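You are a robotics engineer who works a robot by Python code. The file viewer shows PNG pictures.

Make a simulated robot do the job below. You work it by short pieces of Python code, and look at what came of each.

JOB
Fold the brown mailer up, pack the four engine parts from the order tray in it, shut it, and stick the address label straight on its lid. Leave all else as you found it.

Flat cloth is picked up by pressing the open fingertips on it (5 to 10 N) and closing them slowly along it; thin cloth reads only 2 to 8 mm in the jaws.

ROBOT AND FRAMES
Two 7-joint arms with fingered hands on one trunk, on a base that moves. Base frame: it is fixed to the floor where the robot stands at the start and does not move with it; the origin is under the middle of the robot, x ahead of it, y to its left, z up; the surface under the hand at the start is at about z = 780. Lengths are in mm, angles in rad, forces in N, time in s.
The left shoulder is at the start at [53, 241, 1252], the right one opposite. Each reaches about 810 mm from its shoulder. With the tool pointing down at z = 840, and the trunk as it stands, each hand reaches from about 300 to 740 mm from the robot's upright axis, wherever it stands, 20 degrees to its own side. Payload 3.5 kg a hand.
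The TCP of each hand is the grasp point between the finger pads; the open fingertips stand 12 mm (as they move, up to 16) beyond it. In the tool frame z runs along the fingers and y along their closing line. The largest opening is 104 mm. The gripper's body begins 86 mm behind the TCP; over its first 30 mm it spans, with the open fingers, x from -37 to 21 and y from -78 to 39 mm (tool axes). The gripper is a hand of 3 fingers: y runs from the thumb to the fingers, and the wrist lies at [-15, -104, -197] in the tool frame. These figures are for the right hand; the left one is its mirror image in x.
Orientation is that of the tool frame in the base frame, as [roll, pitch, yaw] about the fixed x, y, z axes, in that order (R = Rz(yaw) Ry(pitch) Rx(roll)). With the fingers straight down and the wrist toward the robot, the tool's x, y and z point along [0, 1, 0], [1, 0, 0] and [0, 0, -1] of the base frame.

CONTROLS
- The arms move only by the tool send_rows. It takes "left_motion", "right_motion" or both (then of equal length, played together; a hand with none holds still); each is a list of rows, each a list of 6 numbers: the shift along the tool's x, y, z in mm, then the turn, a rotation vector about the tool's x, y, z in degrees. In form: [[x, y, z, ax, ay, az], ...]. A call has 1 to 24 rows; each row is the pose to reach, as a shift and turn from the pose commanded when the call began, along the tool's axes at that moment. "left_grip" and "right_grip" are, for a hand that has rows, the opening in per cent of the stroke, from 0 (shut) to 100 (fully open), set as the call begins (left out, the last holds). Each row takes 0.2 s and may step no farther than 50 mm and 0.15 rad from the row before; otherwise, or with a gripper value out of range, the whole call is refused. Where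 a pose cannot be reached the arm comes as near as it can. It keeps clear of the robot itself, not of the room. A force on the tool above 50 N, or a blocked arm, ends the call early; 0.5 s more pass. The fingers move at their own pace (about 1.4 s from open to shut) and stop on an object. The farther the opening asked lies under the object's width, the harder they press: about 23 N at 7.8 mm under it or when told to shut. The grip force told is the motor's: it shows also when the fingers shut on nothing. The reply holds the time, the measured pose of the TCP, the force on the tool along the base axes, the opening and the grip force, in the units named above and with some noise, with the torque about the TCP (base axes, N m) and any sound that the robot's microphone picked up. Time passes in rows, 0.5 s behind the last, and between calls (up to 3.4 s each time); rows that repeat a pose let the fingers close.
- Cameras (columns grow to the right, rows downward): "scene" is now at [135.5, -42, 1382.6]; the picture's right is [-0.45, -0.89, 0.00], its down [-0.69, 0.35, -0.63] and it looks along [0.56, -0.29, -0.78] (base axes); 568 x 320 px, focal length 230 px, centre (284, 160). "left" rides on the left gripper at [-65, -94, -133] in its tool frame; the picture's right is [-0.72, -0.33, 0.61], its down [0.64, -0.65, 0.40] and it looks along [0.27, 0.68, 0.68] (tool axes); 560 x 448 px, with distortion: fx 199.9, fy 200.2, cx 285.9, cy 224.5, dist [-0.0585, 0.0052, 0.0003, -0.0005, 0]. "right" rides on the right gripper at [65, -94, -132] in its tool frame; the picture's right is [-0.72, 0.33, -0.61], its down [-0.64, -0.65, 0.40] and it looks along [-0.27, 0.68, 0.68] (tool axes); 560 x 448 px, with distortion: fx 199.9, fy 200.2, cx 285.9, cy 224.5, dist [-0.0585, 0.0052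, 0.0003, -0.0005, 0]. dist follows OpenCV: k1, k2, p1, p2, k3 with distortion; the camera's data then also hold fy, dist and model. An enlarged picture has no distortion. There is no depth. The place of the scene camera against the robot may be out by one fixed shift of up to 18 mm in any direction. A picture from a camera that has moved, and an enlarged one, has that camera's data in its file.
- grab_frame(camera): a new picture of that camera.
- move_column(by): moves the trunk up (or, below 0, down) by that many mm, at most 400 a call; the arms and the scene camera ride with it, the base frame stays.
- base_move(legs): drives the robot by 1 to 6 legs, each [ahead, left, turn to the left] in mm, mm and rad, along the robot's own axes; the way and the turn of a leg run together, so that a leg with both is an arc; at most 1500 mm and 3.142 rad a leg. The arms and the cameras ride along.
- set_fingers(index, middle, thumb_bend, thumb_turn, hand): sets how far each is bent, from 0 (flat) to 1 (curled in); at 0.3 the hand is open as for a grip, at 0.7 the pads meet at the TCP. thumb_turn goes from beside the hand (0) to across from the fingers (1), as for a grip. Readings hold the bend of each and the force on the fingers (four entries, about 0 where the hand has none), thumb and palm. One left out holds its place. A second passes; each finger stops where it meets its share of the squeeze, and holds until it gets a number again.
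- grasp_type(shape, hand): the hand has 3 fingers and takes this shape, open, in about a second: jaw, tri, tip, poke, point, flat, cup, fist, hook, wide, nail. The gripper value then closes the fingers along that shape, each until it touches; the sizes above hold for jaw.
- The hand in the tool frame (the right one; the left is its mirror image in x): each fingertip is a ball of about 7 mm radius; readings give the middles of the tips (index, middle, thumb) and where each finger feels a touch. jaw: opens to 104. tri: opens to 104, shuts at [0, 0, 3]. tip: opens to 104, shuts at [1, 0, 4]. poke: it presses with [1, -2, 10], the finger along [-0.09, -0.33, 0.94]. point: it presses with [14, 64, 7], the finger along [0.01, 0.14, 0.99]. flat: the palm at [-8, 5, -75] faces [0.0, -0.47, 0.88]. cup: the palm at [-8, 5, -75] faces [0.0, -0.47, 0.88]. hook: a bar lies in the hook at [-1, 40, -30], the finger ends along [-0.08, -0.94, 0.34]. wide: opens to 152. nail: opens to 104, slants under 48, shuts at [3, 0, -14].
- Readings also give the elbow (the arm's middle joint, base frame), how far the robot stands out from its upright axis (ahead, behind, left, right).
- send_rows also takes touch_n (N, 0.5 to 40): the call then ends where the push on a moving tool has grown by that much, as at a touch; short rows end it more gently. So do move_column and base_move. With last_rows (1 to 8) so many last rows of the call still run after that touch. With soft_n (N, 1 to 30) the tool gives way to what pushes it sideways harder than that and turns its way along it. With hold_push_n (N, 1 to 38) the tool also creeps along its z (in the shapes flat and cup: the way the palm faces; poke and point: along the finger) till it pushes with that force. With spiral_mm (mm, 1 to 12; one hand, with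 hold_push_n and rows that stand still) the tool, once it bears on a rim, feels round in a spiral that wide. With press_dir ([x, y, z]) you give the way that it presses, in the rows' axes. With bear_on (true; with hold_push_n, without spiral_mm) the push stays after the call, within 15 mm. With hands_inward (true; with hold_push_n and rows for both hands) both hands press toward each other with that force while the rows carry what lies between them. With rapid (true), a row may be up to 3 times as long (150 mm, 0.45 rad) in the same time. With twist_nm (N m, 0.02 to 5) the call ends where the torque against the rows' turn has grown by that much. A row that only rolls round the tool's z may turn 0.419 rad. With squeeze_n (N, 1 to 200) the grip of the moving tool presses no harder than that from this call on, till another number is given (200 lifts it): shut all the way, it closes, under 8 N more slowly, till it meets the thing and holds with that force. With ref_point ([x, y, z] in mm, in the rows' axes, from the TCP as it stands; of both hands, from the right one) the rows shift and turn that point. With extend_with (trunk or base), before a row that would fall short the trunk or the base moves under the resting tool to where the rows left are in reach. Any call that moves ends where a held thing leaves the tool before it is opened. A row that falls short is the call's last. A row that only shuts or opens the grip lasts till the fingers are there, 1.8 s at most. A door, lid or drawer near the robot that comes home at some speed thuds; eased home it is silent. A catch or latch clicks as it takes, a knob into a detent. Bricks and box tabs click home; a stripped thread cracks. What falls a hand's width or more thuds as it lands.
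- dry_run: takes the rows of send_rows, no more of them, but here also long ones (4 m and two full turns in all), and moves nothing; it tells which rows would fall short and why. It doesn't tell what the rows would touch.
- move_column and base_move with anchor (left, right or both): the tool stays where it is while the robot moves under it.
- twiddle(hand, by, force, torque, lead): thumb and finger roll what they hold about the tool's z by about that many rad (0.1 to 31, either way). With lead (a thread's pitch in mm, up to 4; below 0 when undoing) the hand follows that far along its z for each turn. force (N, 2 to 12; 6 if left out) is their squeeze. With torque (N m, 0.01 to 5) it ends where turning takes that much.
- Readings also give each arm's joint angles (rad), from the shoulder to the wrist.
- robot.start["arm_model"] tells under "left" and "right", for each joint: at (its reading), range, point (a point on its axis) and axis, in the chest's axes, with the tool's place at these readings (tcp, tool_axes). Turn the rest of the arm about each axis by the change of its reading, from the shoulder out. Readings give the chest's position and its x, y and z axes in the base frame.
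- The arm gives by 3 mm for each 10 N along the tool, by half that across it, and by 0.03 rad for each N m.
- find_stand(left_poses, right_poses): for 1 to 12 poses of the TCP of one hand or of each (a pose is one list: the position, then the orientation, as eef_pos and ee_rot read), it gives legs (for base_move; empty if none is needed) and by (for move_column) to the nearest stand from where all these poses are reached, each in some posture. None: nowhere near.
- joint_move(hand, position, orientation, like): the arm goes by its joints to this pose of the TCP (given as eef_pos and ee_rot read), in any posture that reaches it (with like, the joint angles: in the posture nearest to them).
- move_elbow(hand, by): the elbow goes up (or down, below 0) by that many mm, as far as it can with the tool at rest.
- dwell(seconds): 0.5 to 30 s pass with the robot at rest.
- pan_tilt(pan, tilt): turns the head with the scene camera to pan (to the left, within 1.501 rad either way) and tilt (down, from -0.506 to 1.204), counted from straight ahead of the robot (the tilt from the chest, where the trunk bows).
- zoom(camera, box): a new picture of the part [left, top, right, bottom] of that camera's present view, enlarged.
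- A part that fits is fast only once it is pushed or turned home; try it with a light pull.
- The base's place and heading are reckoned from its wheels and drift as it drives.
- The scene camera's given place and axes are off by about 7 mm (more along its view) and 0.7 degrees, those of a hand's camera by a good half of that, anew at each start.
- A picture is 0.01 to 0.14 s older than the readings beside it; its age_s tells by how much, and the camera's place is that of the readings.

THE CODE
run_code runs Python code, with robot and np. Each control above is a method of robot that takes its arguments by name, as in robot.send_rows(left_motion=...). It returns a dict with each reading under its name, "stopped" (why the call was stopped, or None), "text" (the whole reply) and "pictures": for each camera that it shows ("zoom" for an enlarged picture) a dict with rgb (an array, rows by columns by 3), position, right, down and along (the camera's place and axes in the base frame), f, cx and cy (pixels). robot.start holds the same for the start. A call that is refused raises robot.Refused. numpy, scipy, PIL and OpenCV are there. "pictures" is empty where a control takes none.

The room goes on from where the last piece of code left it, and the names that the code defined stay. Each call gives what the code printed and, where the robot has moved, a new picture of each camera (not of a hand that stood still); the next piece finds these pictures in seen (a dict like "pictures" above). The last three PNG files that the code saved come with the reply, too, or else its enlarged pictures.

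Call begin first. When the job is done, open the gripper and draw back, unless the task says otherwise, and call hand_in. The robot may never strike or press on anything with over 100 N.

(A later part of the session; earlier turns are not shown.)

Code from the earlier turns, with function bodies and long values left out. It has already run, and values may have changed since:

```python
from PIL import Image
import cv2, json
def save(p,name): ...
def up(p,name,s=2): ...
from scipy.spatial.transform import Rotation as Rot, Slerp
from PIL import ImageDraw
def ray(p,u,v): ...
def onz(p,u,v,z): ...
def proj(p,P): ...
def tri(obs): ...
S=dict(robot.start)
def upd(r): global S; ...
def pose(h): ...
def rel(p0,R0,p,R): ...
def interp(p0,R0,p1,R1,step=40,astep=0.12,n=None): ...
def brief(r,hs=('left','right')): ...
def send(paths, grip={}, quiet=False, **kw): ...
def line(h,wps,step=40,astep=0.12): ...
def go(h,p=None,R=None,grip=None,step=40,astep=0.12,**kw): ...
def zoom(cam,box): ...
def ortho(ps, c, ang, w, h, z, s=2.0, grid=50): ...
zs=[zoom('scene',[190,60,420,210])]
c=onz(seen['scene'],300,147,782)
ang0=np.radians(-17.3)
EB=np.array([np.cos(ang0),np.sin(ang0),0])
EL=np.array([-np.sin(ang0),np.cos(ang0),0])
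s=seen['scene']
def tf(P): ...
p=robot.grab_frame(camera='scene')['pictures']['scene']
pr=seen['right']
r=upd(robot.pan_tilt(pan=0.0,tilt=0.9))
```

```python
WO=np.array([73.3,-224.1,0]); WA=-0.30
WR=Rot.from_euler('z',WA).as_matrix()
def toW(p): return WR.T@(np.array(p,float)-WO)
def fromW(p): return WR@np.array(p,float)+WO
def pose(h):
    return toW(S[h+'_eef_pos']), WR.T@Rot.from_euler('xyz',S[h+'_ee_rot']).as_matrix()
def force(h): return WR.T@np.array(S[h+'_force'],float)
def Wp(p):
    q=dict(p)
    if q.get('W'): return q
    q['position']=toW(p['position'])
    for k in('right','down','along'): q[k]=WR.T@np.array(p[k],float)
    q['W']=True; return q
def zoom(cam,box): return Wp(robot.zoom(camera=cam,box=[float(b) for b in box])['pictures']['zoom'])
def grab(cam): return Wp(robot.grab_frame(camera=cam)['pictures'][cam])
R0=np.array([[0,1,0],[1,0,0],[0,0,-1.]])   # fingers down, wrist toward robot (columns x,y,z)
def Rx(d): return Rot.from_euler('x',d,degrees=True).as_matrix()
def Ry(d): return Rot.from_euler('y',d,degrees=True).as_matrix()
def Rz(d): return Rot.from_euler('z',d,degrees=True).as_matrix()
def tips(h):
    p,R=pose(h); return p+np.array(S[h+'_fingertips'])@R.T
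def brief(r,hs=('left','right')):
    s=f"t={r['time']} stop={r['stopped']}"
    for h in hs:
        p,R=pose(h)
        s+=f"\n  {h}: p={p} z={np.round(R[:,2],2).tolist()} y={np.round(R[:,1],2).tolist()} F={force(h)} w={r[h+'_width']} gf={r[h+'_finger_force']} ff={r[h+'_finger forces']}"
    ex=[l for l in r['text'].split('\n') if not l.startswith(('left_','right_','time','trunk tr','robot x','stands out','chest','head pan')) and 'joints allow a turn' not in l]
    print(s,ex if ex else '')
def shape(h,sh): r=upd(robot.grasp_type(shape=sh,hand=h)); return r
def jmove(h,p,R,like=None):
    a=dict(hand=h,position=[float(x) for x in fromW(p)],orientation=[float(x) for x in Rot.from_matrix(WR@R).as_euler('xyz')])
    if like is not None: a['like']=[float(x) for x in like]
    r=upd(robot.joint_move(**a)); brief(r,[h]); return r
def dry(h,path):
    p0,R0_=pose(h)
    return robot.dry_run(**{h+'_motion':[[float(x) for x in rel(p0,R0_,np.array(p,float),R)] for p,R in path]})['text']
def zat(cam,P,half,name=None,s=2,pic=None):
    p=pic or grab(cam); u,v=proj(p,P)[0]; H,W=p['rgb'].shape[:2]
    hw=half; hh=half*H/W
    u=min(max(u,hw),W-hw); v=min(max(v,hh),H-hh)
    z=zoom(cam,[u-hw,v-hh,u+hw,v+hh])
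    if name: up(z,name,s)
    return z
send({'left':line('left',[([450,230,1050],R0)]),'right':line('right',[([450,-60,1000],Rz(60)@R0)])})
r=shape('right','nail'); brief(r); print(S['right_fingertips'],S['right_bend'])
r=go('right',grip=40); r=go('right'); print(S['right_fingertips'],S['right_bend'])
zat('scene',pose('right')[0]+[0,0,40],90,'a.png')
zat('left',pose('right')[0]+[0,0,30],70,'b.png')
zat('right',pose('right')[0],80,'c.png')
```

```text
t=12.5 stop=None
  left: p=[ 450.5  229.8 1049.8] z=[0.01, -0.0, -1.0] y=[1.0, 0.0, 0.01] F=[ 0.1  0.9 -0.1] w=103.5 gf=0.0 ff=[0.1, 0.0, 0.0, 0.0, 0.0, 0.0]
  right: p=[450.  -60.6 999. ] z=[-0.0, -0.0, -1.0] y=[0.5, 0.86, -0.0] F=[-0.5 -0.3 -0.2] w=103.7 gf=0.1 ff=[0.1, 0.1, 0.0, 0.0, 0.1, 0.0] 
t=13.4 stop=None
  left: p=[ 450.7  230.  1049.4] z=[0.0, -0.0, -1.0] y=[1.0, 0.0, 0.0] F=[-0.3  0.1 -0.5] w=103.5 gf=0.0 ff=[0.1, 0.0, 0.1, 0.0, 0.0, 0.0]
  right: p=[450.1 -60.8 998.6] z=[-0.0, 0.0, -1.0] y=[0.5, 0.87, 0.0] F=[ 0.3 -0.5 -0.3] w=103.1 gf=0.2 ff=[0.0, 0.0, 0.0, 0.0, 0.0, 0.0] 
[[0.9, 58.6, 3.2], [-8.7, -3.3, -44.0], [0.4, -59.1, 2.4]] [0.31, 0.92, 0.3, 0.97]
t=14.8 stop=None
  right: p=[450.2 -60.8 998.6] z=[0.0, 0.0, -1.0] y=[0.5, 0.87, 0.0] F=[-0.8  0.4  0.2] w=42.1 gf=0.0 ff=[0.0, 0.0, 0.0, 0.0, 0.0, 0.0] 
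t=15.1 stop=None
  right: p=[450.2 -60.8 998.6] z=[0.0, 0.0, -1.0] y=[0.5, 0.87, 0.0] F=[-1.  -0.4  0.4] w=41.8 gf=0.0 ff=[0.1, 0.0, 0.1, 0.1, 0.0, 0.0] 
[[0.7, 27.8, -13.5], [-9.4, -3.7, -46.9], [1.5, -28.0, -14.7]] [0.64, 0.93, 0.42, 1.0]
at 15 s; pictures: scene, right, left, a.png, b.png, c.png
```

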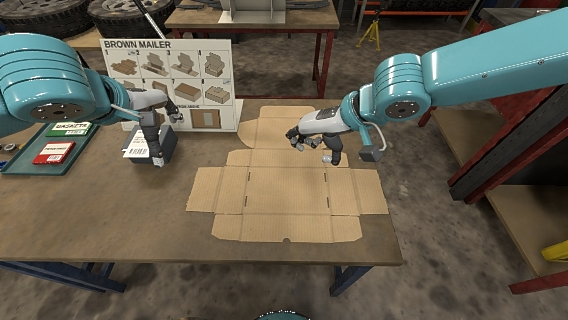

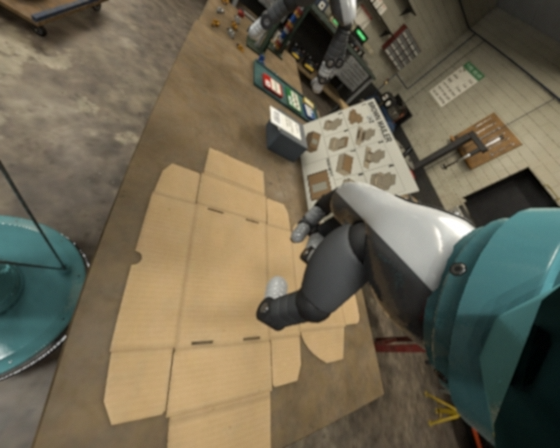

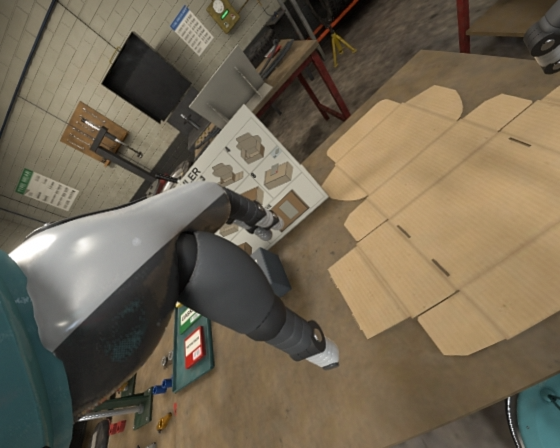

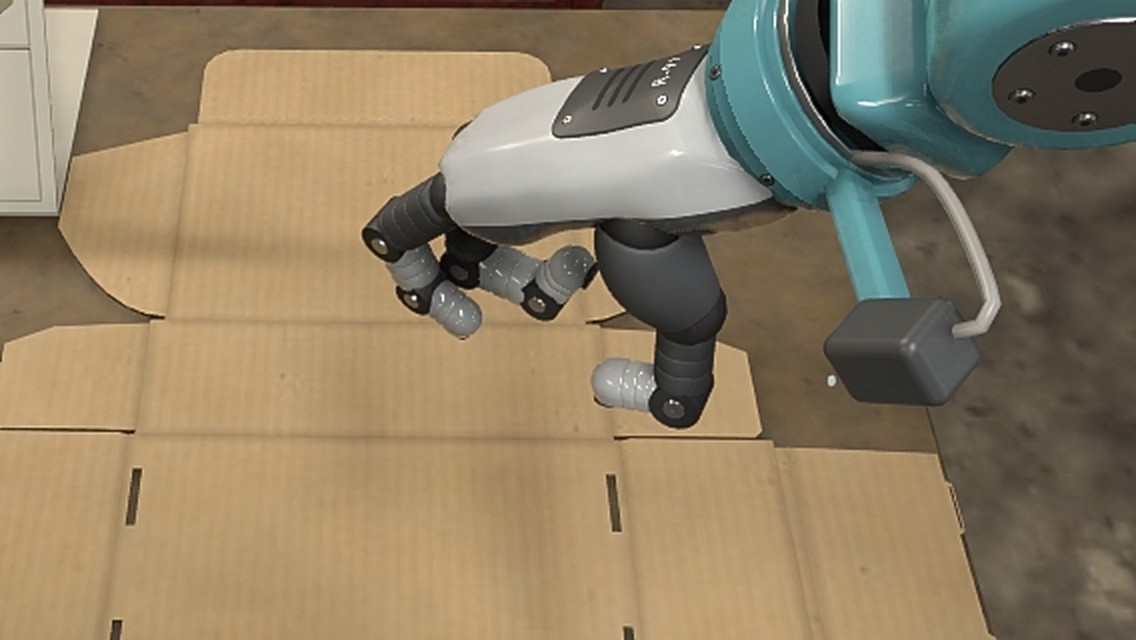

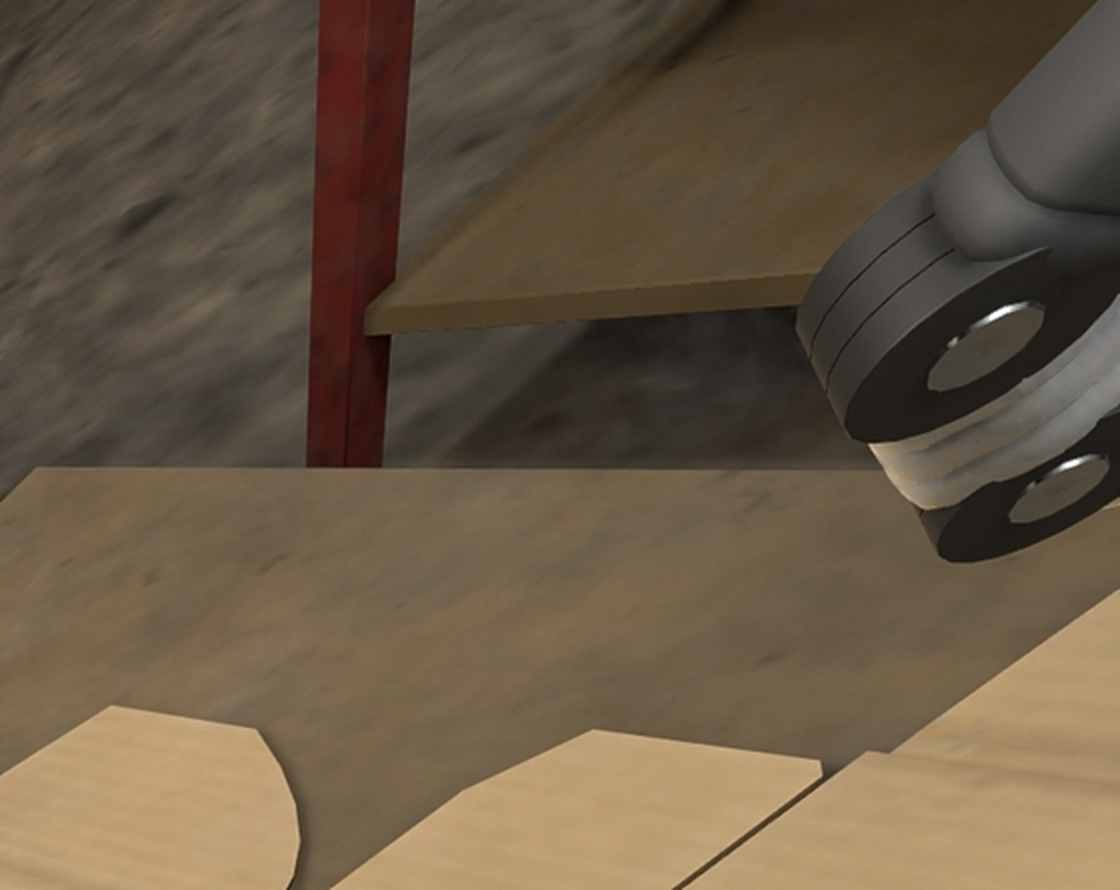

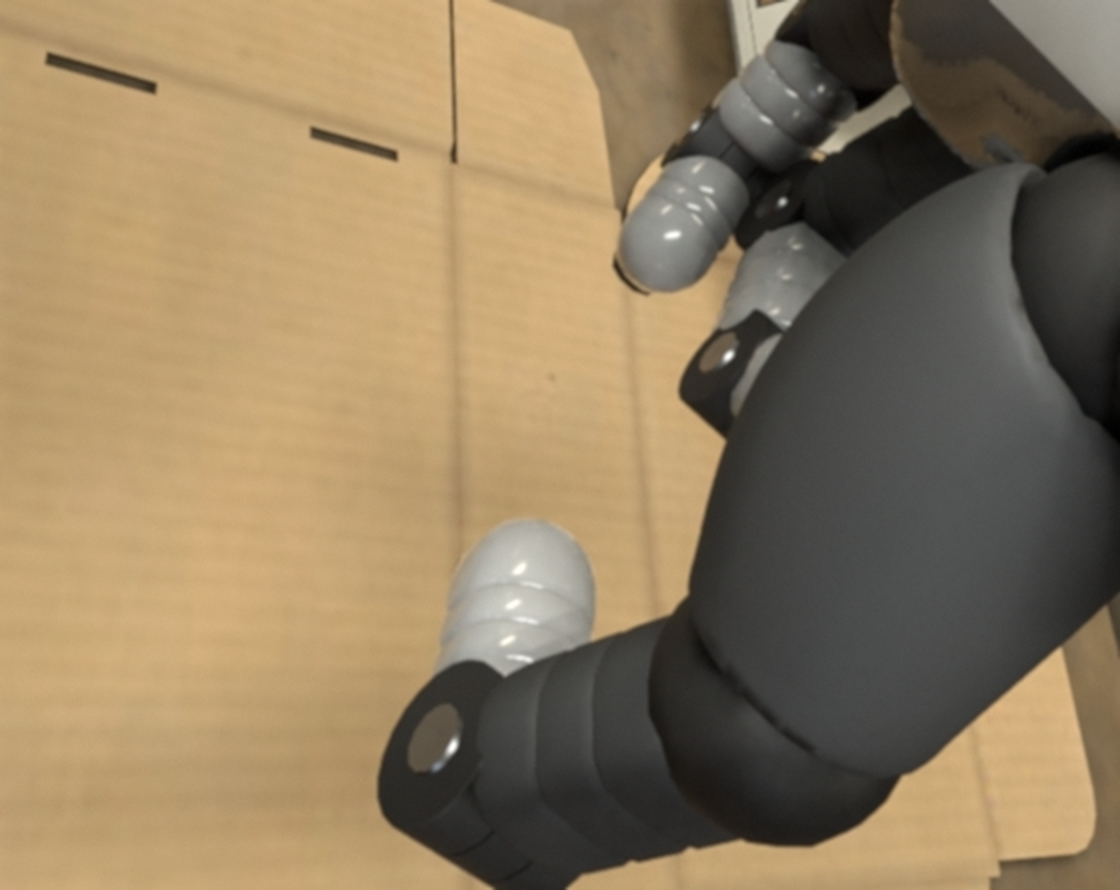

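```python
from scipy.optimize import least_squares
AM=robot.start['arm_model']
def fk(h,q,chest=None):
    m=AM[h]; R=np.eye(3); t=np.zeros(3); pts=[]
    for i in range(7):
        a=np.array(m['axis'][i]); a=a/np.linalg.norm(a); c=np.array(m['point'][i])
        pts.append(R@c+t)
        Ri=Rot.from_rotvec(a*(q[i]-m['at'][i])).as_matrix()
        t=R@(c-Ri@c)+t; R=R@Ri
    p=R@np.array(m['tcp'])+t; Rt=R@np.array(m['tool_axes']).T
    cp,C=chest or (toW(S['chest position']),WR.T@np.array(S['chest axes']).T)
    return cp+C@p, C@Rt, [cp+C@x for x in pts]
def ik(h,p,R,q0=None,chest=None,margin=0.03):
    q0=np.array(S[h+'_joint angles'] if q0 is None else q0,float)
    rg=np.array(AM[h]['range']); lo,hi=rg[:,0]+margin,rg[:,1]-margin
    qs=np.clip(q0,lo+1e-4,hi-1e-4)
    def f(q):
        pp,RR,_=fk(h,q,chest)
        return np.r_[(pp-p)/100,Rot.from_matrix(RR@R.T).as_rotvec()*2,0.01*(q-q0)]
    s=least_squares(f,qs,bounds=(lo,hi),max_nfev=60)
    return s.x,np.linalg.norm(s.fun[:3])*100,np.degrees(np.linalg.norm(s.fun[3:6])/2)
for h in('left','right'):
    p,R,pts=fk(h,S[h+'_joint angles']); print(p,pose(h)[0],np.degrees(Rot.from_matrix(R.T@pose(h)[1]).magnitude()),pts[3],toW(S[h+'_elbow']))
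cam=grab('scene')['position']; print(cam)
for a in (0,20,30,40):
  for tl in (0,-30,-45):
    R=Ry(a)@Rx(-tl)@Rz(90)@R0
    q,e,ea=ik('right',np.array([450,0,1100.]),R); print(a,tl,np.round(R[:,2],2).tolist(),np.round(q,2).tolist(),round(e,1),round(ea,1))
```

```text
[ 449.9  229.3 1050.7] [ 450.7  230.  1049.4] 0.11448489943626793 [ 219.9  491.2 1204.6] [ 219.6  492.1 1205. ]
[448.8 -60.  999.8] [450.2 -60.8 998.6] 0.13940295476654468 [ 313.8 -381.8 1334.9] [ 312.4 -382.2 1333.9]
[ 148.5    2.5 1381.6]
0 0 [0.0, 0.0, -1.0] [-1.12, 2.54, 1.25, 1.85, 2.13, -0.7, -0.54] 22.8 5.9
0 -30 [0.0, 0.5, -0.87] [-1.08, 2.54, 0.91, 1.78, 0.27, 0.51, 1.33] 0.0 0.0
0 -45 [0.0, 0.71, -0.71] [-1.12, 2.54, 0.77, 1.77, 0.81, 0.71, 0.75] 1.7 0.4
20 0 [-0.34, 0.0, -0.94] [-1.12, 2.54, 1.18, 1.72, 2.52, -0.81, -0.7] 40.2 11.2
20 -30 [-0.3, 0.5, -0.81] [-1.12, 2.52, 1.09, 1.76, 2.83, -0.56, -0.95] 17.1 11.6
20 -45 [-0.24, 0.71, -0.66] [-1.12, 2.54, 0.77, 1.73, 0.76, 0.74, 1.14] 11.6 2.8
30 0 [-0.5, 0.0, -0.87] [-1.12, 2.54, 1.14, 1.67, 2.67, -0.87, -0.73] 49.4 14.3
30 -30 [-0.43, 0.5, -0.75] [-1.12, 2.53, 1.09, 1.72, 2.83, -0.62, -0.8] 21.9 14.8
30 -45 [-0.35, 0.71, -0.61] [-1.12, 2.54, 0.76, 1.72, 0.75, 0.75, 1.31] 16.5 4.1
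40 0 [-0.64, 0.0, -0.77] [-1.12, 2.54, 1.09, 1.63, 2.81, -0.92, -0.73] 58.6 17.4
40 -30 [-0.56, 0.5, -0.66] [-1.12, 2.54, 0.88, 1.65, 0.3, 0.76, 1.89] 28.5 7.6
40 -45 [-0.45, 0.71, -0.54] [-1.12, 2.54, 0.74, 1.72, 0.75, 0.77, 1.48] 21.2 5.4
at 15 s; pictures: none, as the robot has not moved
```

```python
def Rzy(z,y):
    z=np.array(z,float); z/=np.linalg.norm(z); y=np.array(y,float); y=y-z*(y@z); y/=np.linalg.norm(y)
    return np.stack([np.cross(y,z),y,z],1)
def toolview(p,h,name=None,x=0,s=3.0,yr=(-170,130),zr=(-230,40)):
    P,R=pose(h); W=int((yr[1]-yr[0])*s); H=int((zr[1]-zr[0])*s)
    Y,Z=np.meshgrid(yr[0]+np.arange(W)/s,zr[0]+np.arange(H)/s)
    Q=P+np.stack([np.full(Y.size,x),Y.ravel(),Z.ravel()],1)@R.T
    uv=proj(p,Q).astype(np.float32)
    o=cv2.remap(np.asarray(p['rgb']).astype(np.uint8),uv[:,0].reshape(H,W)-.5,uv[:,1].reshape(H,W)-.5,cv2.INTER_CUBIC)
    im=Image.fromarray(o); d=ImageDraw.Draw(im)
    for y in range(-200,201,20):
        d.text(((y-yr[0])*s,0),str(y),fill=(255,255,0))
        for z in range(-240,41,20):
            a,b=(y-yr[0])*s,(z-zr[0])*s; d.ellipse([a-1,b-1,a+1,b+1],fill=(255,0,0))
    for z in range(-240,41,20): d.text((0,(z-zr[0])*s),str(z),fill=(255,255,0))
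    for t in S[h+'_fingertips']:
        a,b=(t[1]-yr[0])*s,(t[2]-zr[0])*s; d.ellipse([a-7*s,b-7*s,a+7*s,b+7*s],outline=(0,255,0))
    if name: im.save(name)
    return im
Pv=np.array([450,20,1090.]); Rv=Rzy([-0.25,0.93,-0.25],[0.66,0.35,0.66])
print(ik('right',Pv,Rv))
go('left',[420,330,1050])
go('right',Pv,Rv); go('right',Pv,Rv)
ims=[]
def snap(h='right',yr=(-110,130),zr=(-140,30),s=2.4):
    P,R=pose(h); z=zat('scene',P+R@[0,10,-55],125); return toolview(z,h,yr=yr,zr=zr,s=s)
def sheet(ims,nc,name):
    w,h=ims[0].size; nr=(len(ims)+nc-1)//nc; o=Image.new('RGB',(w*nc,h*nr))
    for i,m in enumerate(ims): o.paste(m,((i%nc)*w,(i//nc)*h))
    o.save(name)
ims.append(snap())
P,R=pose('right'); z=zat('scene',P+R@[0,0,-15],50); toolview(z,'right','b.png',yr=(-60,60),zr=(-50,15),s=9)
for sh,g in(('jaw',100),('jaw',0),('poke',None),('point',None),('flat',None)):
    shape('right',sh)
    if g is not None: send({'right':[(Pv,Rv)]*8},{'right':g},quiet=True)
    print(sh,g,S['right_fingertips'],S['right_bend']); ims.append(snap())
sheet(ims,2,'a.png')
P,R=pose('right'); toolview(grab('scene'),'right','c.png',yr=(-220,130),zr=(-280,30),s=2.2)
```

```text
(array([-1.1,  2.5,  0.6,  1.9,  1.4,  0.9,  0.9]), np.float64(38.34359397822221), np.float64(9.365608378512418))
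t=16.2 stop=None
  left: p=[ 420.5  330.1 1050.8] z=[0.0, -0.0, -1.0] y=[1.0, 0.0, 0.0] F=[-0.2 -0.1  0.2] w=103.5 gf=0.1 ff=[0.0, 0.0, 0.1, 0.0, 0.0, 0.0] 
t=17.7 stop=None
  right: p=[ 449.3  -32.3 1031.6] z=[-0.12, 0.42, -0.9] y=[0.53, 0.8, 0.3] F=[ 0.2  0.1 -0.7] w=41.8 gf=0.1 ff=[0.1, 0.0, 0.1, 0.0, 0.0, 0.0] ['right hand out of reach, approached as far as the arm can: row 5 (row 5: joint 1, 5 at its end (1 is at the shoulder); short by 14.0 mm and 0.157 rad)']
t=17.9 stop=None
  right: p=[ 449.1  -32.1 1031.6] z=[-0.12, 0.42, -0.9] y=[0.53, 0.8, 0.3] F=[0.2 0.1 0.5] w=41.8 gf=0.0 ff=[0.0, 0.1, 0.0, 0.0, 0.0, 0.0] ['right hand out of reach, approached as far as the arm can: row 1 (row 1: joint 1, 5 at its end (1 is at the shoulder); short by 10.0 mm and 0.105 rad)']
Traceback (most recent call last):
  File "code10", line 36, in <module>
    if g is not None: send({'right':[(Pv,Rv)]*8},{'right':g},quiet=True)
                      ~~~~^^^^^^^^^^^^^^^^^^^^^^^^^^^^^^^^^^^^^^^^^^^^^^
  File "code4", line 34, in send
    r=upd(robot.send_rows(**a,**kw)); i+=24
          ~~~~~~~~~~~~~~~^^^^^^^^^^
Refused: row 1 steps farther than a row can; nothing moved
at 19 s; pictures: scene, right, left, b.png
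```

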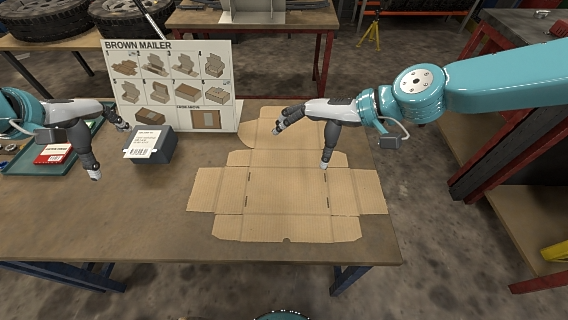

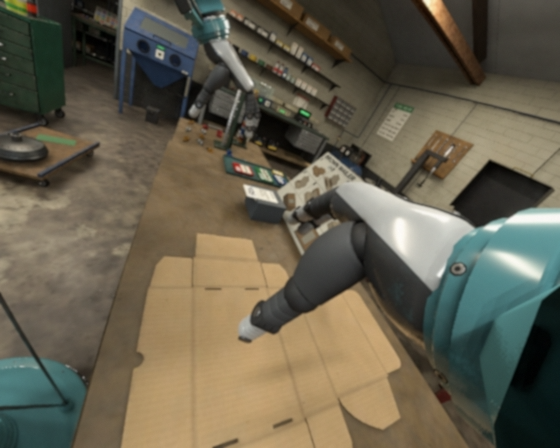

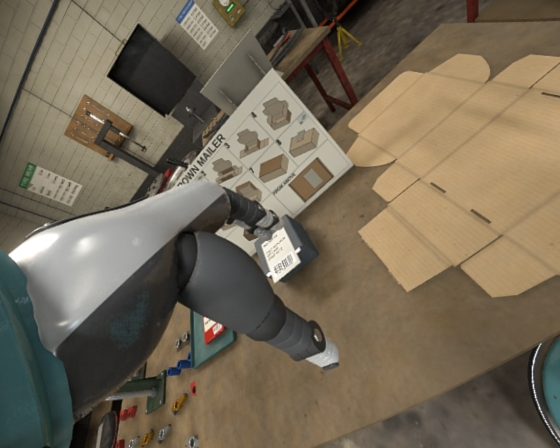

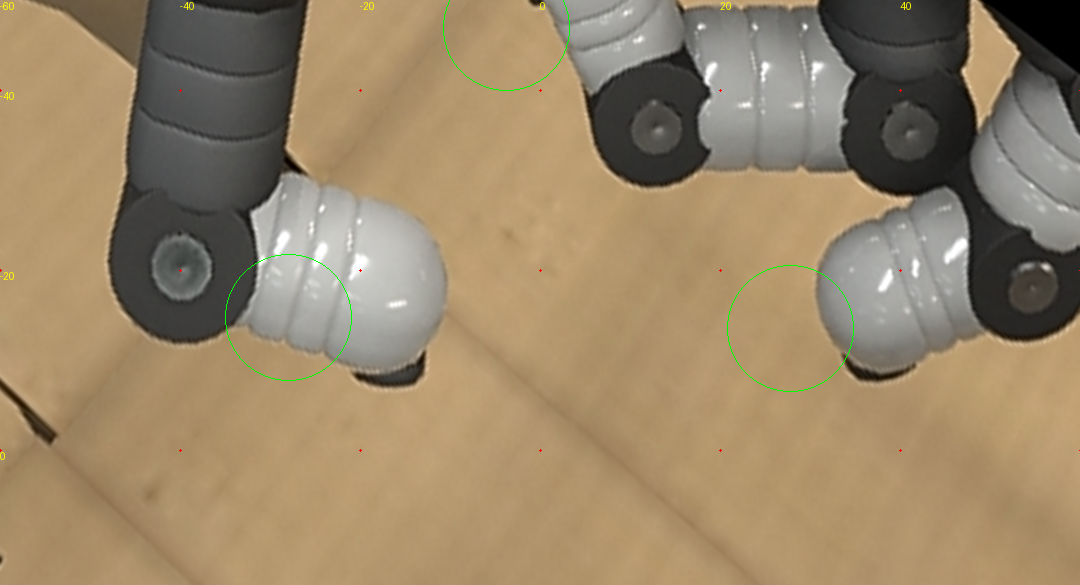

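```python
def hold(h,n=2,grip=None,**kw):
    return send({h:[pose(h)]*n},{} if grip is None else {h:grip},quiet=True,**kw)
ims=[]
for sh,g in(('jaw',100),('jaw',0),('tip',0),('poke',None),('point',None),('flat',None)):
    shape('right',sh)
    if g is not None: hold('right',1,g)
    print(sh,g,S['right_fingertips'],S['right_bend']); ims.append(snap())
sheet(ims,2,'a.png')
P,R=pose('right'); toolview(zat('scene',P+R@[0,-50,-110],150),'right','c.png',yr=(-220,130),zr=(-280,30),s=2.2)
print(S['right_joint angles'])
```

```text
jaw 100 [[6.2, 59.1, 3.5], [-10.8, 58.8, 4.1], [-0.2, -59.1, 1.8]] [0.3, 0.3, 0.3, 0.97]
jaw 0 [[5.7, 3.2, 4.2], [-10.7, 2.0, 3.6], [0.0, -5.6, 2.8]] [0.7, 0.71, 0.7, 1.0]
tip 0 [[1.9, 1.5, 4.2], [-9.2, -4.1, -47.2], [-0.1, -10.2, 3.5]] [0.7, 0.93, 0.7, 1.0]
poke None [[2.7, 7.3, 4.9], [-9.3, -3.3, -46.5], [11.2, 3.1, -37.9]] [0.67, 0.92, 1.0, 0.93]
point None [[13.1, 59.7, 1.7], [-9.8, -8.1, -52.7], [18.4, 33.1, -27.0]] [0.28, 0.96, 0.99, 0.63]
flat None [[11.5, 93.1, -20.2], [-11.6, 103.1, -14.8], [43.0, 56.2, -47.1]] [0.02, 0.03, 0.33, 0.11]
[-1.18, 2.447, 0.901, 1.915, 2.813, -0.155, -0.874]
at 35 s; pictures: scene, right, a.png, c.png
```

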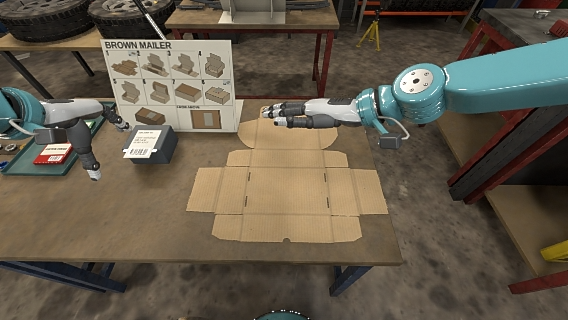

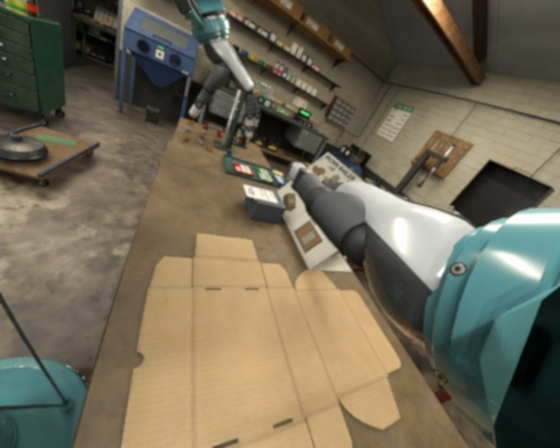

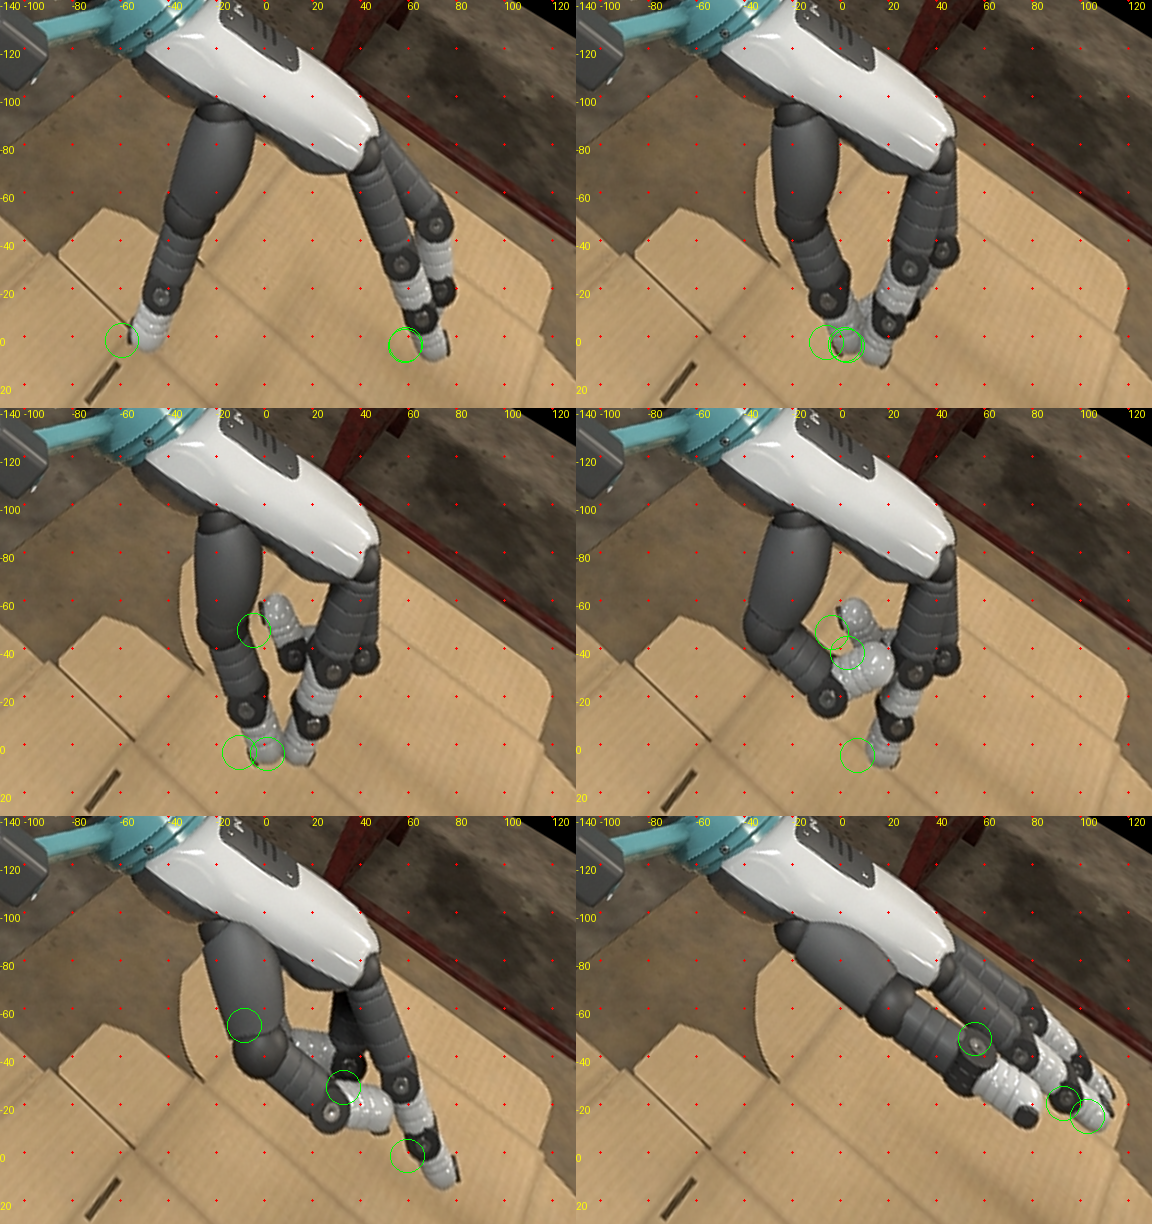

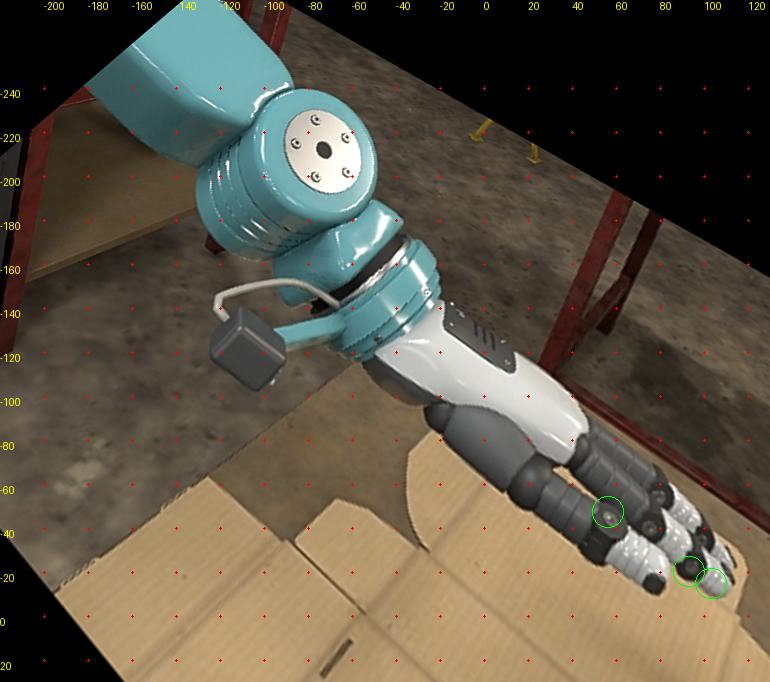

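```python
QR=[-0.093, 0.935, 0.269, 2.498, 0.803, -1.55, 0.581]
shape('right','jaw')
print(ik('right',np.array([450,-180,950.]),R0,QR))
jmove('right',[450,-180,950],R0,like=ik('right',np.array([450,-180,950.]),R0,QR)[0])
print(S['right_joint angles'],S['left_joint angles'])
shape('right','tip'); shape('left','tip')
CAL=[];crops=[]
def calshot(h,i):
    T=tips(h)[i]; base=grab('scene'); u,v=proj(base,T)[0]
    z=zoom('scene',[u-47,v-26.5,u+47,v+26.5]); uv=proj(z,T)[0]
    x0,y0=int(uv[0])-70,int(uv[1])-70
    im=Image.fromarray(np.asarray(z['rgb']).astype(np.uint8)).crop((x0,y0,x0+140,y0+140)).resize((280,280),Image.LANCZOS)
    d=ImageDraw.Draw(im); rr=7*z['f']/np.linalg.norm(T-z['position'])*2
    a,b=(uv[0]-x0)*2,(uv[1]-y0)*2; d.ellipse([a-rr,b-rr,a+rr,b+rr],outline=(0,255,0)); d.text((2,2),str(len(CAL)),fill=(255,255,0))
    CAL.append((z,T,x0,y0)); crops.append(im)
for pr,pl in(([450,-180,950],[450,200,950]),([400,-200,815],[400,220,815]),([620,-130,815],[600,130,815]),([560,-80,1080],[560,130,1080])):
    send({'right':line('right',[(pr,Rz(25)@R0)],step=30),'left':line('left',[(pl,Rz(-25)@R0)],step=30)},{'left':100,'right':100})
    hold('right',2)
    for h in('right','left'):
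        for i in(0,2): calshot(h,i)
sheet(crops,4,'a.png')
```

```text
(array([ 0.4,  0.5, -0.5,  2.2,  0.2, -1.7,  0.6]), np.float64(0.02086042102249707), np.float64(0.002665081237880845))
t=40.0 stop=None
  right: p=[ 451.1 -180.5  950.1] z=[0.0, -0.0, -1.0] y=[1.0, -0.0, 0.0] F=[ 0.2 -0.4  0.5] w=98.3 gf=0.1 ff=[0.0, 0.1, 0.0, 0.1, 0.0, 0.0] 
[0.41, 0.44, -0.456, 2.229, 0.215, -1.731, 0.632] [1.236, 1.445, -1.131, 2.335, 1.028, -1.211, 0.953]
t=44.3 stop=None
  right: p=[ 449.6 -180.6  949.6] z=[0.0, 0.0, -1.0] y=[0.91, 0.42, 0.0] F=[-0.3 -0.3  0.5] w=90.8 gf=0.0 ff=[0.0, 0.1, 0.0, 0.0, 0.0, 0.0]
  left: p=[449.  202.9 950.6] z=[-0.0, 0.01, -1.0] y=[0.9, -0.43, -0.0] F=[-0.4  0.6 -0.1] w=104.3 gf=0.0 ff=[0.1, 0.1, 0.0, 0.0, 0.0, 0.0] 
t=52.0 stop=None
  right: p=[ 400.  -201.3  816.3] z=[-0.0, -0.0, -1.0] y=[0.91, 0.42, -0.0] F=[-0.   0.7 -0.6] w=90.8 gf=0.0 ff=[0.0, 0.0, 0.0, 0.1, 0.0, 0.0]
  left: p=[397.9 217.9 815.2] z=[-0.0, -0.0, -1.0] y=[0.9, -0.43, 0.0] F=[ 0.   0.5 -0.2] w=104.3 gf=0.2 ff=[0.0, 0.1, 0.1, 0.0, 0.0, 0.1] 
t=60.4 stop=None
  right: p=[ 618.1 -129.1  815.6] z=[-0.0, -0.0, -1.0] y=[0.91, 0.42, -0.0] F=[-0.1  0.1 -0.4] w=90.8 gf=0.0 ff=[0.0, 0.0, 0.1, 0.0, 0.0, 0.0]
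  left: p=[600.3 128.6 812.5] z=[-0.0, -0.0, -1.0] y=[0.91, -0.42, 0.0] F=[-0.8 -1.   0. ] w=104.3 gf=0.0 ff=[0.0, 0.1, 0.0, 0.1, 0.0, 0.1] 
t=68.7 stop=None
  right: p=[ 561.3  -80.3 1077.2] z=[-0.0, -0.0, -1.0] y=[0.91, 0.42, -0.0] F=[0.6 0.9 0.8] w=90.8 gf=0.0 ff=[0.0, 0.1, 0.0, 0.1, 0.1, 0.0]
  left: p=[ 560.5  131.2 1081.4] z=[0.0, -0.0, -1.0] y=[0.91, -0.42, 0.0] F=[0.  0.3 0.5] w=104.3 gf=0.1 ff=[0.1, 0.0, 0.0, 0.0, 0.0, 0.1]
at 75 s; pictures: scene, right, left, a.png
```

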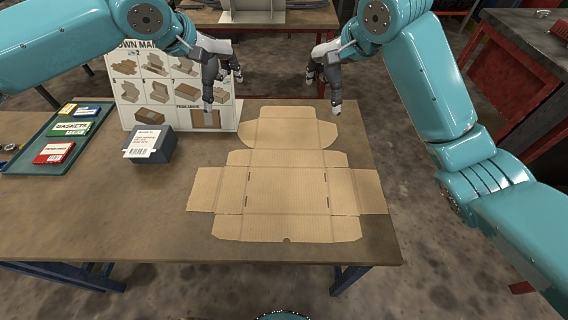

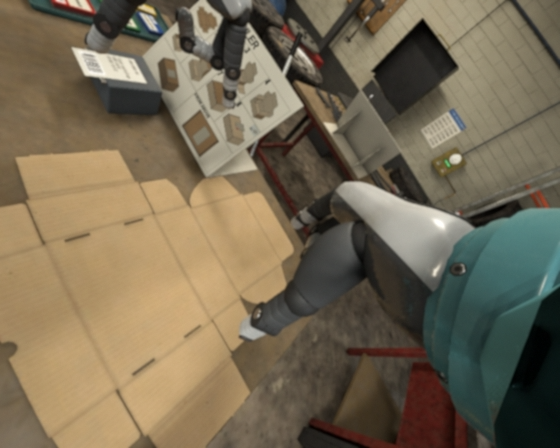

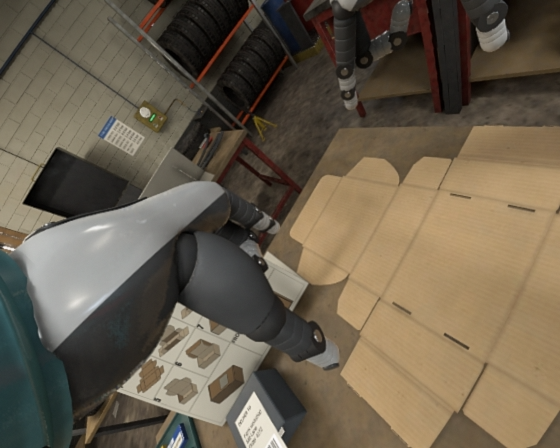

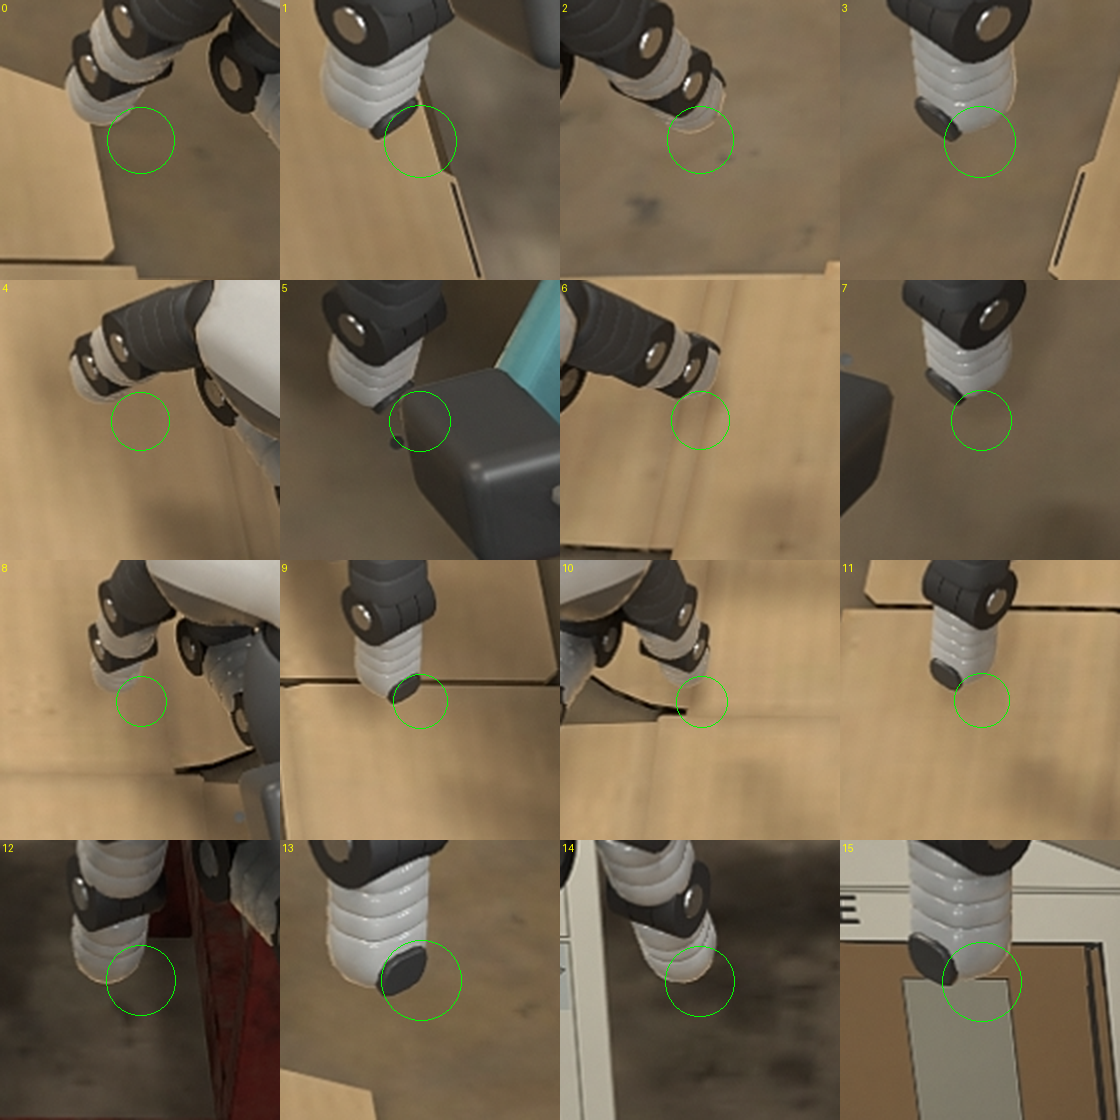

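```python
obs=[(103,90),(92,92),(130,97),(125,90),(102,92),(90,88),(130,87),(128,82),(116,107),(107,107),(126,101),(124,98),(107,108),(96,102),(122,107),(120,92)]
def corr(p,x):
    q=dict(p); Rc=Rot.from_rotvec(x[3:]/1000).as_matrix()
    q['position']=np.array(p['position'])+x[:3]
    for k in('right','down','along'): q[k]=Rc@np.array(p[k])
    return q
def res(x):
    o=[]
    for (z,T,x0,y0),(a,b) in zip(CAL,obs):
        o+=list((proj(corr(z,x),T)[0]-[x0+a/2,y0+b/2])*np.linalg.norm(T-z['position'])/z['f'])
    return np.r_[o,x[:3]/20,x[3:]/12]
sol=least_squares(res,np.zeros(6)); XS=sol.x; print(XS,res(XS)[:-6].reshape(-1,2).T)
def hd():
    return WR.T@Rot.from_euler('z',S['robot x, y, heading'][2]).as_matrix()
def Wp(p,cam=None):
    q=dict(p)
    q['position']=toW(p['position'])
    for k in('right','down','along'): q[k]=WR.T@np.array(p[k],float)
    if cam=='scene':
        Hd=hd(); q=corr(q,np.r_[Hd@XS[:3],Hd@XS[3:]])
    return q
def zoom(cam,box): return Wp(robot.zoom(camera=cam,box=[float(b) for b in box])['pictures']['zoom'],cam)
def grab(cam): return Wp(robot.grab_frame(camera=cam)['pictures'][cam],cam)
shape('left','poke'); shape('right','poke')
send({'right':line('right',[([450,-250,1000],Rz(25)@R0)]),'left':line('left',[([350,150,830],Rz(-25)@R0),([350,150,800],None)])})
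print(tips('left'))
r=go('left',[350,150,775],step=2,touch_n=3); print(tips('left'))
hold('left',3); print(force('left'),tips('left'))
go('left',[350,150,810]); go('left',[480,60,810]); go('left',[480,60,798])
r=go('left',[480,60,775],step=2,touch_n=3); print(tips('left'))
hold('left',3); print(force('left'),tips('left'))
go('left',[480,60,830])
```

```text
[-8.7 -5.3  2.9 -2.3  7.   1.2] [[-0.1 -0.8 -1.3  0.5  0.3  0.4 -1.3  0.4  0.3  0.7 -0.5  0.2  0.6  0.6 -0.7  0.5]
 [ 1.8 -0.5 -0.5 -1.   0.8 -0.8  0.9 -0.6 -0.  -1.1  1.  -0.  -0.3 -0.2 -0.3  1.2]]
t=82.8 stop=None
  right: p=[ 451.  -249.2 1000.8] z=[0.0, 0.0, -1.0] y=[0.91, 0.42, 0.0] F=[0.  0.6 0. ] w=0.0 gf=0.1 ff=[0.0, 0.0, 0.1, 0.1, 0.0, 0.1]
  left: p=[351.8 149.1 798.2] z=[0.0, 0.01, -1.0] y=[0.91, -0.42, 0.0] F=[ 0.8  0.2 -0.4] w=0.0 gf=0.2 ff=[0.0, 0.0, 0.1, 0.0, 0.0, 0.0] 
[[350.  147.7 795.4]
 [352.2 158.8 846.1]
 [345.3 144.7 839.2]]
t=84.2 stop=stopped in row 5 (left hand): the force on the tool changed by as much as was asked; the commanded pose now lies on the row's line, as far along as the tool got
  left: p=[352.6 149.6 794.1] z=[0.0, 0.01, -1.0] y=[0.91, -0.42, 0.0] F=[-0.6  0.9  1.7] w=0.0 gf=0.1 ff=[1.8, 0.0, 0.1, 0.1, 0.1, 0.0] ["stopped in row 5 (left hand): the force on the tool changed by as much as was asked; the commanded pose now lies on the row's line, as far along as the tool got"]
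[[351.  148.1 790.6]
 [353.  159.3 842. ]
 [346.1 145.2 835.1]]
[-1.8  0.7  0.9] [[351.1 148.4 791.3]
 [352.5 160.2 842.2]
 [345.6 146.2 835.3]]
t=85.7 stop=None
  left: p=[348.9 149.2 808.8] z=[0.0, 0.01, -1.0] y=[0.91, -0.42, 0.0] F=[-0.8 -0.1 -0.7] w=0.0 gf=0.1 ff=[0.1, 0.1, 0.0, 0.0, 0.1, 0.0] 
t=87.2 stop=None
  left: p=[481.3  62.2 808.5] z=[0.0, 0.01, -1.0] y=[0.91, -0.42, 0.0] F=[-0.4 -0.7 -0.6] w=0.0 gf=0.1 ff=[0.0, 0.0, 0.0, 0.0, 0.1, 0.1] 
t=87.7 stop=None
  left: p=[479.3  60.1 799.7] z=[0.0, 0.01, -1.0] y=[0.91, -0.42, 0.0] F=[-0.4  0.5 -0.2] w=0.0 gf=0.1 ff=[0.1, 0.1, 0.0, 0.0, 0.1, 0.0] 
t=89.3 stop=stopped in row 5 (left hand): the force on the tool changed by as much as was asked; the commanded pose now lies on the row's line, as far along as the tool got
  left: p=[480.1  60.  793.5] z=[0.0, 0.01, -1.0] y=[0.91, -0.42, 0.0] F=[-0.1 -0.9  0.3] w=0.0 gf=0.2 ff=[0.0, 0.1, 0.0, 0.0, 0.0, 0.0] ["stopped in row 5 (left hand): the force on the tool changed by as much as was asked; the commanded pose now lies on the row's line, as far along as the tool got"]
[[478.4  58.9 790.4]
 [480.5  69.6 841.4]
 [473.6  55.6 834.5]]
[ 0.2 -0.3 -0.1] [[478.4  58.8 790.4]
 [480.5  69.5 841.4]
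 [473.6  55.5 834.5]]
t=90.6 stop=None
  left: p=[480.5  61.  829.5] z=[0.0, 0.01, -1.0] y=[0.91, -0.42, 0.0] F=[0.3 0.3 0.6] w=0.0 gf=0.0 ff=[0.0, 0.0, 0.0, 0.0, 0.0, 0.0]
at 91 s; pictures: scene, right, left
```

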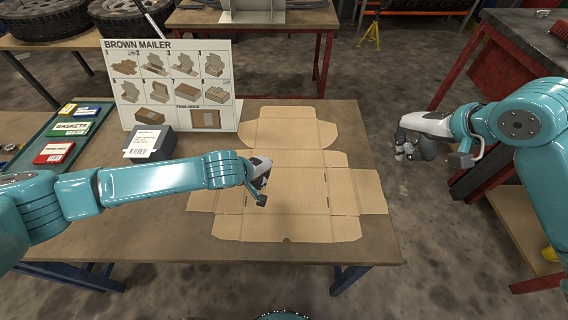

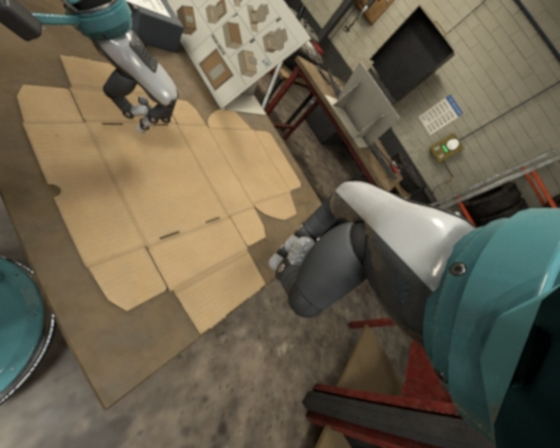

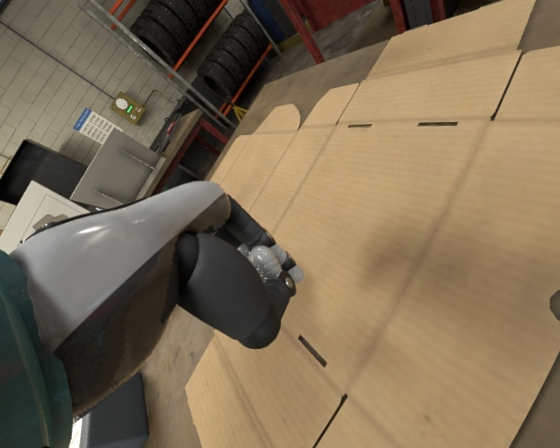

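```python
go('left',[380,300,815]); go('left',[380,300,797])
r=go('left',[380,300,775],step=1.5,touch_n=3,quiet=True); print(r['stopped'],tips('left')[0]); hold('left',3); print(force('left'),tips('left')[0])
go('left',[380,380,950]); go('right',[400,-400,1000])
def topview(c,w,h,z=783,s=1.6,name='a.png',grid=50,tile=95):
    base=grab('scene'); cs=[[c[0]+a*h/2,c[1]+b*w/2,z] for a in(-1,1) for b in(-1,1)]
    uv=proj(base,cs); u0,v0=np.maximum(uv.min(0),0); u1,v1=np.minimum(uv.max(0),[568,320])
    zs=[base]; th=tile*320/568
    nu=int(np.ceil((u1-u0)/(tile*.93))); nv=int(np.ceil((v1-v0)/(th*.93)))
    for u in np.linspace(u0,max(u0,u1-tile),nu):
        for v in np.linspace(v0,max(v0,v1-th),nv):
            zs.append(zoom('scene',[u,v,min(568,u+tile),min(320,v+th)]))
    im=ortho(zs,c,0,w,h,z,s=s,grid=0); d=ImageDraw.Draw(im)
    for x in range(int(np.ceil((c[0]-h/2)/grid))*grid,int(c[0]+h/2),grid):
        d.text((2,(h/2-(x-c[0]))*s),str(x),fill=(255,255,0))
        for y in range(int(np.ceil((c[1]-w/2)/grid))*grid,int(c[1]+w/2),grid):
            a,b=(w/2-(y-c[1]))*s,(h/2-(x-c[0]))*s; d.line([a-3,b,a+3,b],fill=(0,255,255)); d.line([a,b-3,a,b+3],fill=(0,255,255))
    for y in range(int(np.ceil((c[1]-w/2)/grid))*grid,int(c[1]+w/2),grid): d.text(((w/2-(y-c[1]))*s,2),str(y),fill=(255,255,0))
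    if name: im.save(name)
    return im
im=topview([600,0],640,660,s=1.8,tile=130)
```

```text
t=92.5 stop=None
  left: p=[379.6 299.6 817.1] z=[0.0, 0.01, -1.0] y=[0.9, -0.43, 0.0] F=[ 0.4 -0.6  0.1] w=0.0 gf=0.1 ff=[0.0, 0.0, 0.1, 0.0, 0.0, 0.0] 
t=93.1 stop=None
  left: p=[379.1 301.2 798. ] z=[0.0, 0.01, -1.0] y=[0.9, -0.43, -0.0] F=[ 1.3 -0.2 -0.4] w=0.0 gf=0.0 ff=[0.0, 0.0, 0.0, 0.0, 0.0, 0.0] 
stopped in row 7 (left hand): the force on the tool changed by as much as was asked; the commanded pose now lies on the row's line, as far along as the tool got [379.2 298.7 787.3]
[-0.3  1.   3.8] [377.2 297.3 788.8]
t=97.5 stop=None
  left: p=[379.2 382.4 948.3] z=[0.0, 0.01, -1.0] y=[0.9, -0.43, 0.0] F=[ 0.4 -0.1  0.6] w=0.0 gf=0.1 ff=[0.1, 0.0, 0.0, 0.0, 0.0, 0.1] 
t=98.8 stop=None
  right: p=[ 401.7 -400.7 1000.8] z=[0.0, 0.0, -1.0] y=[0.91, 0.42, 0.0] F=[ 0.4  0.  -0.2] w=0.0 gf=0.0 ff=[0.1, 0.0, 0.0, 0.0, 0.0, 0.0]
at 99 s; pictures: scene, right, left, a.png
```

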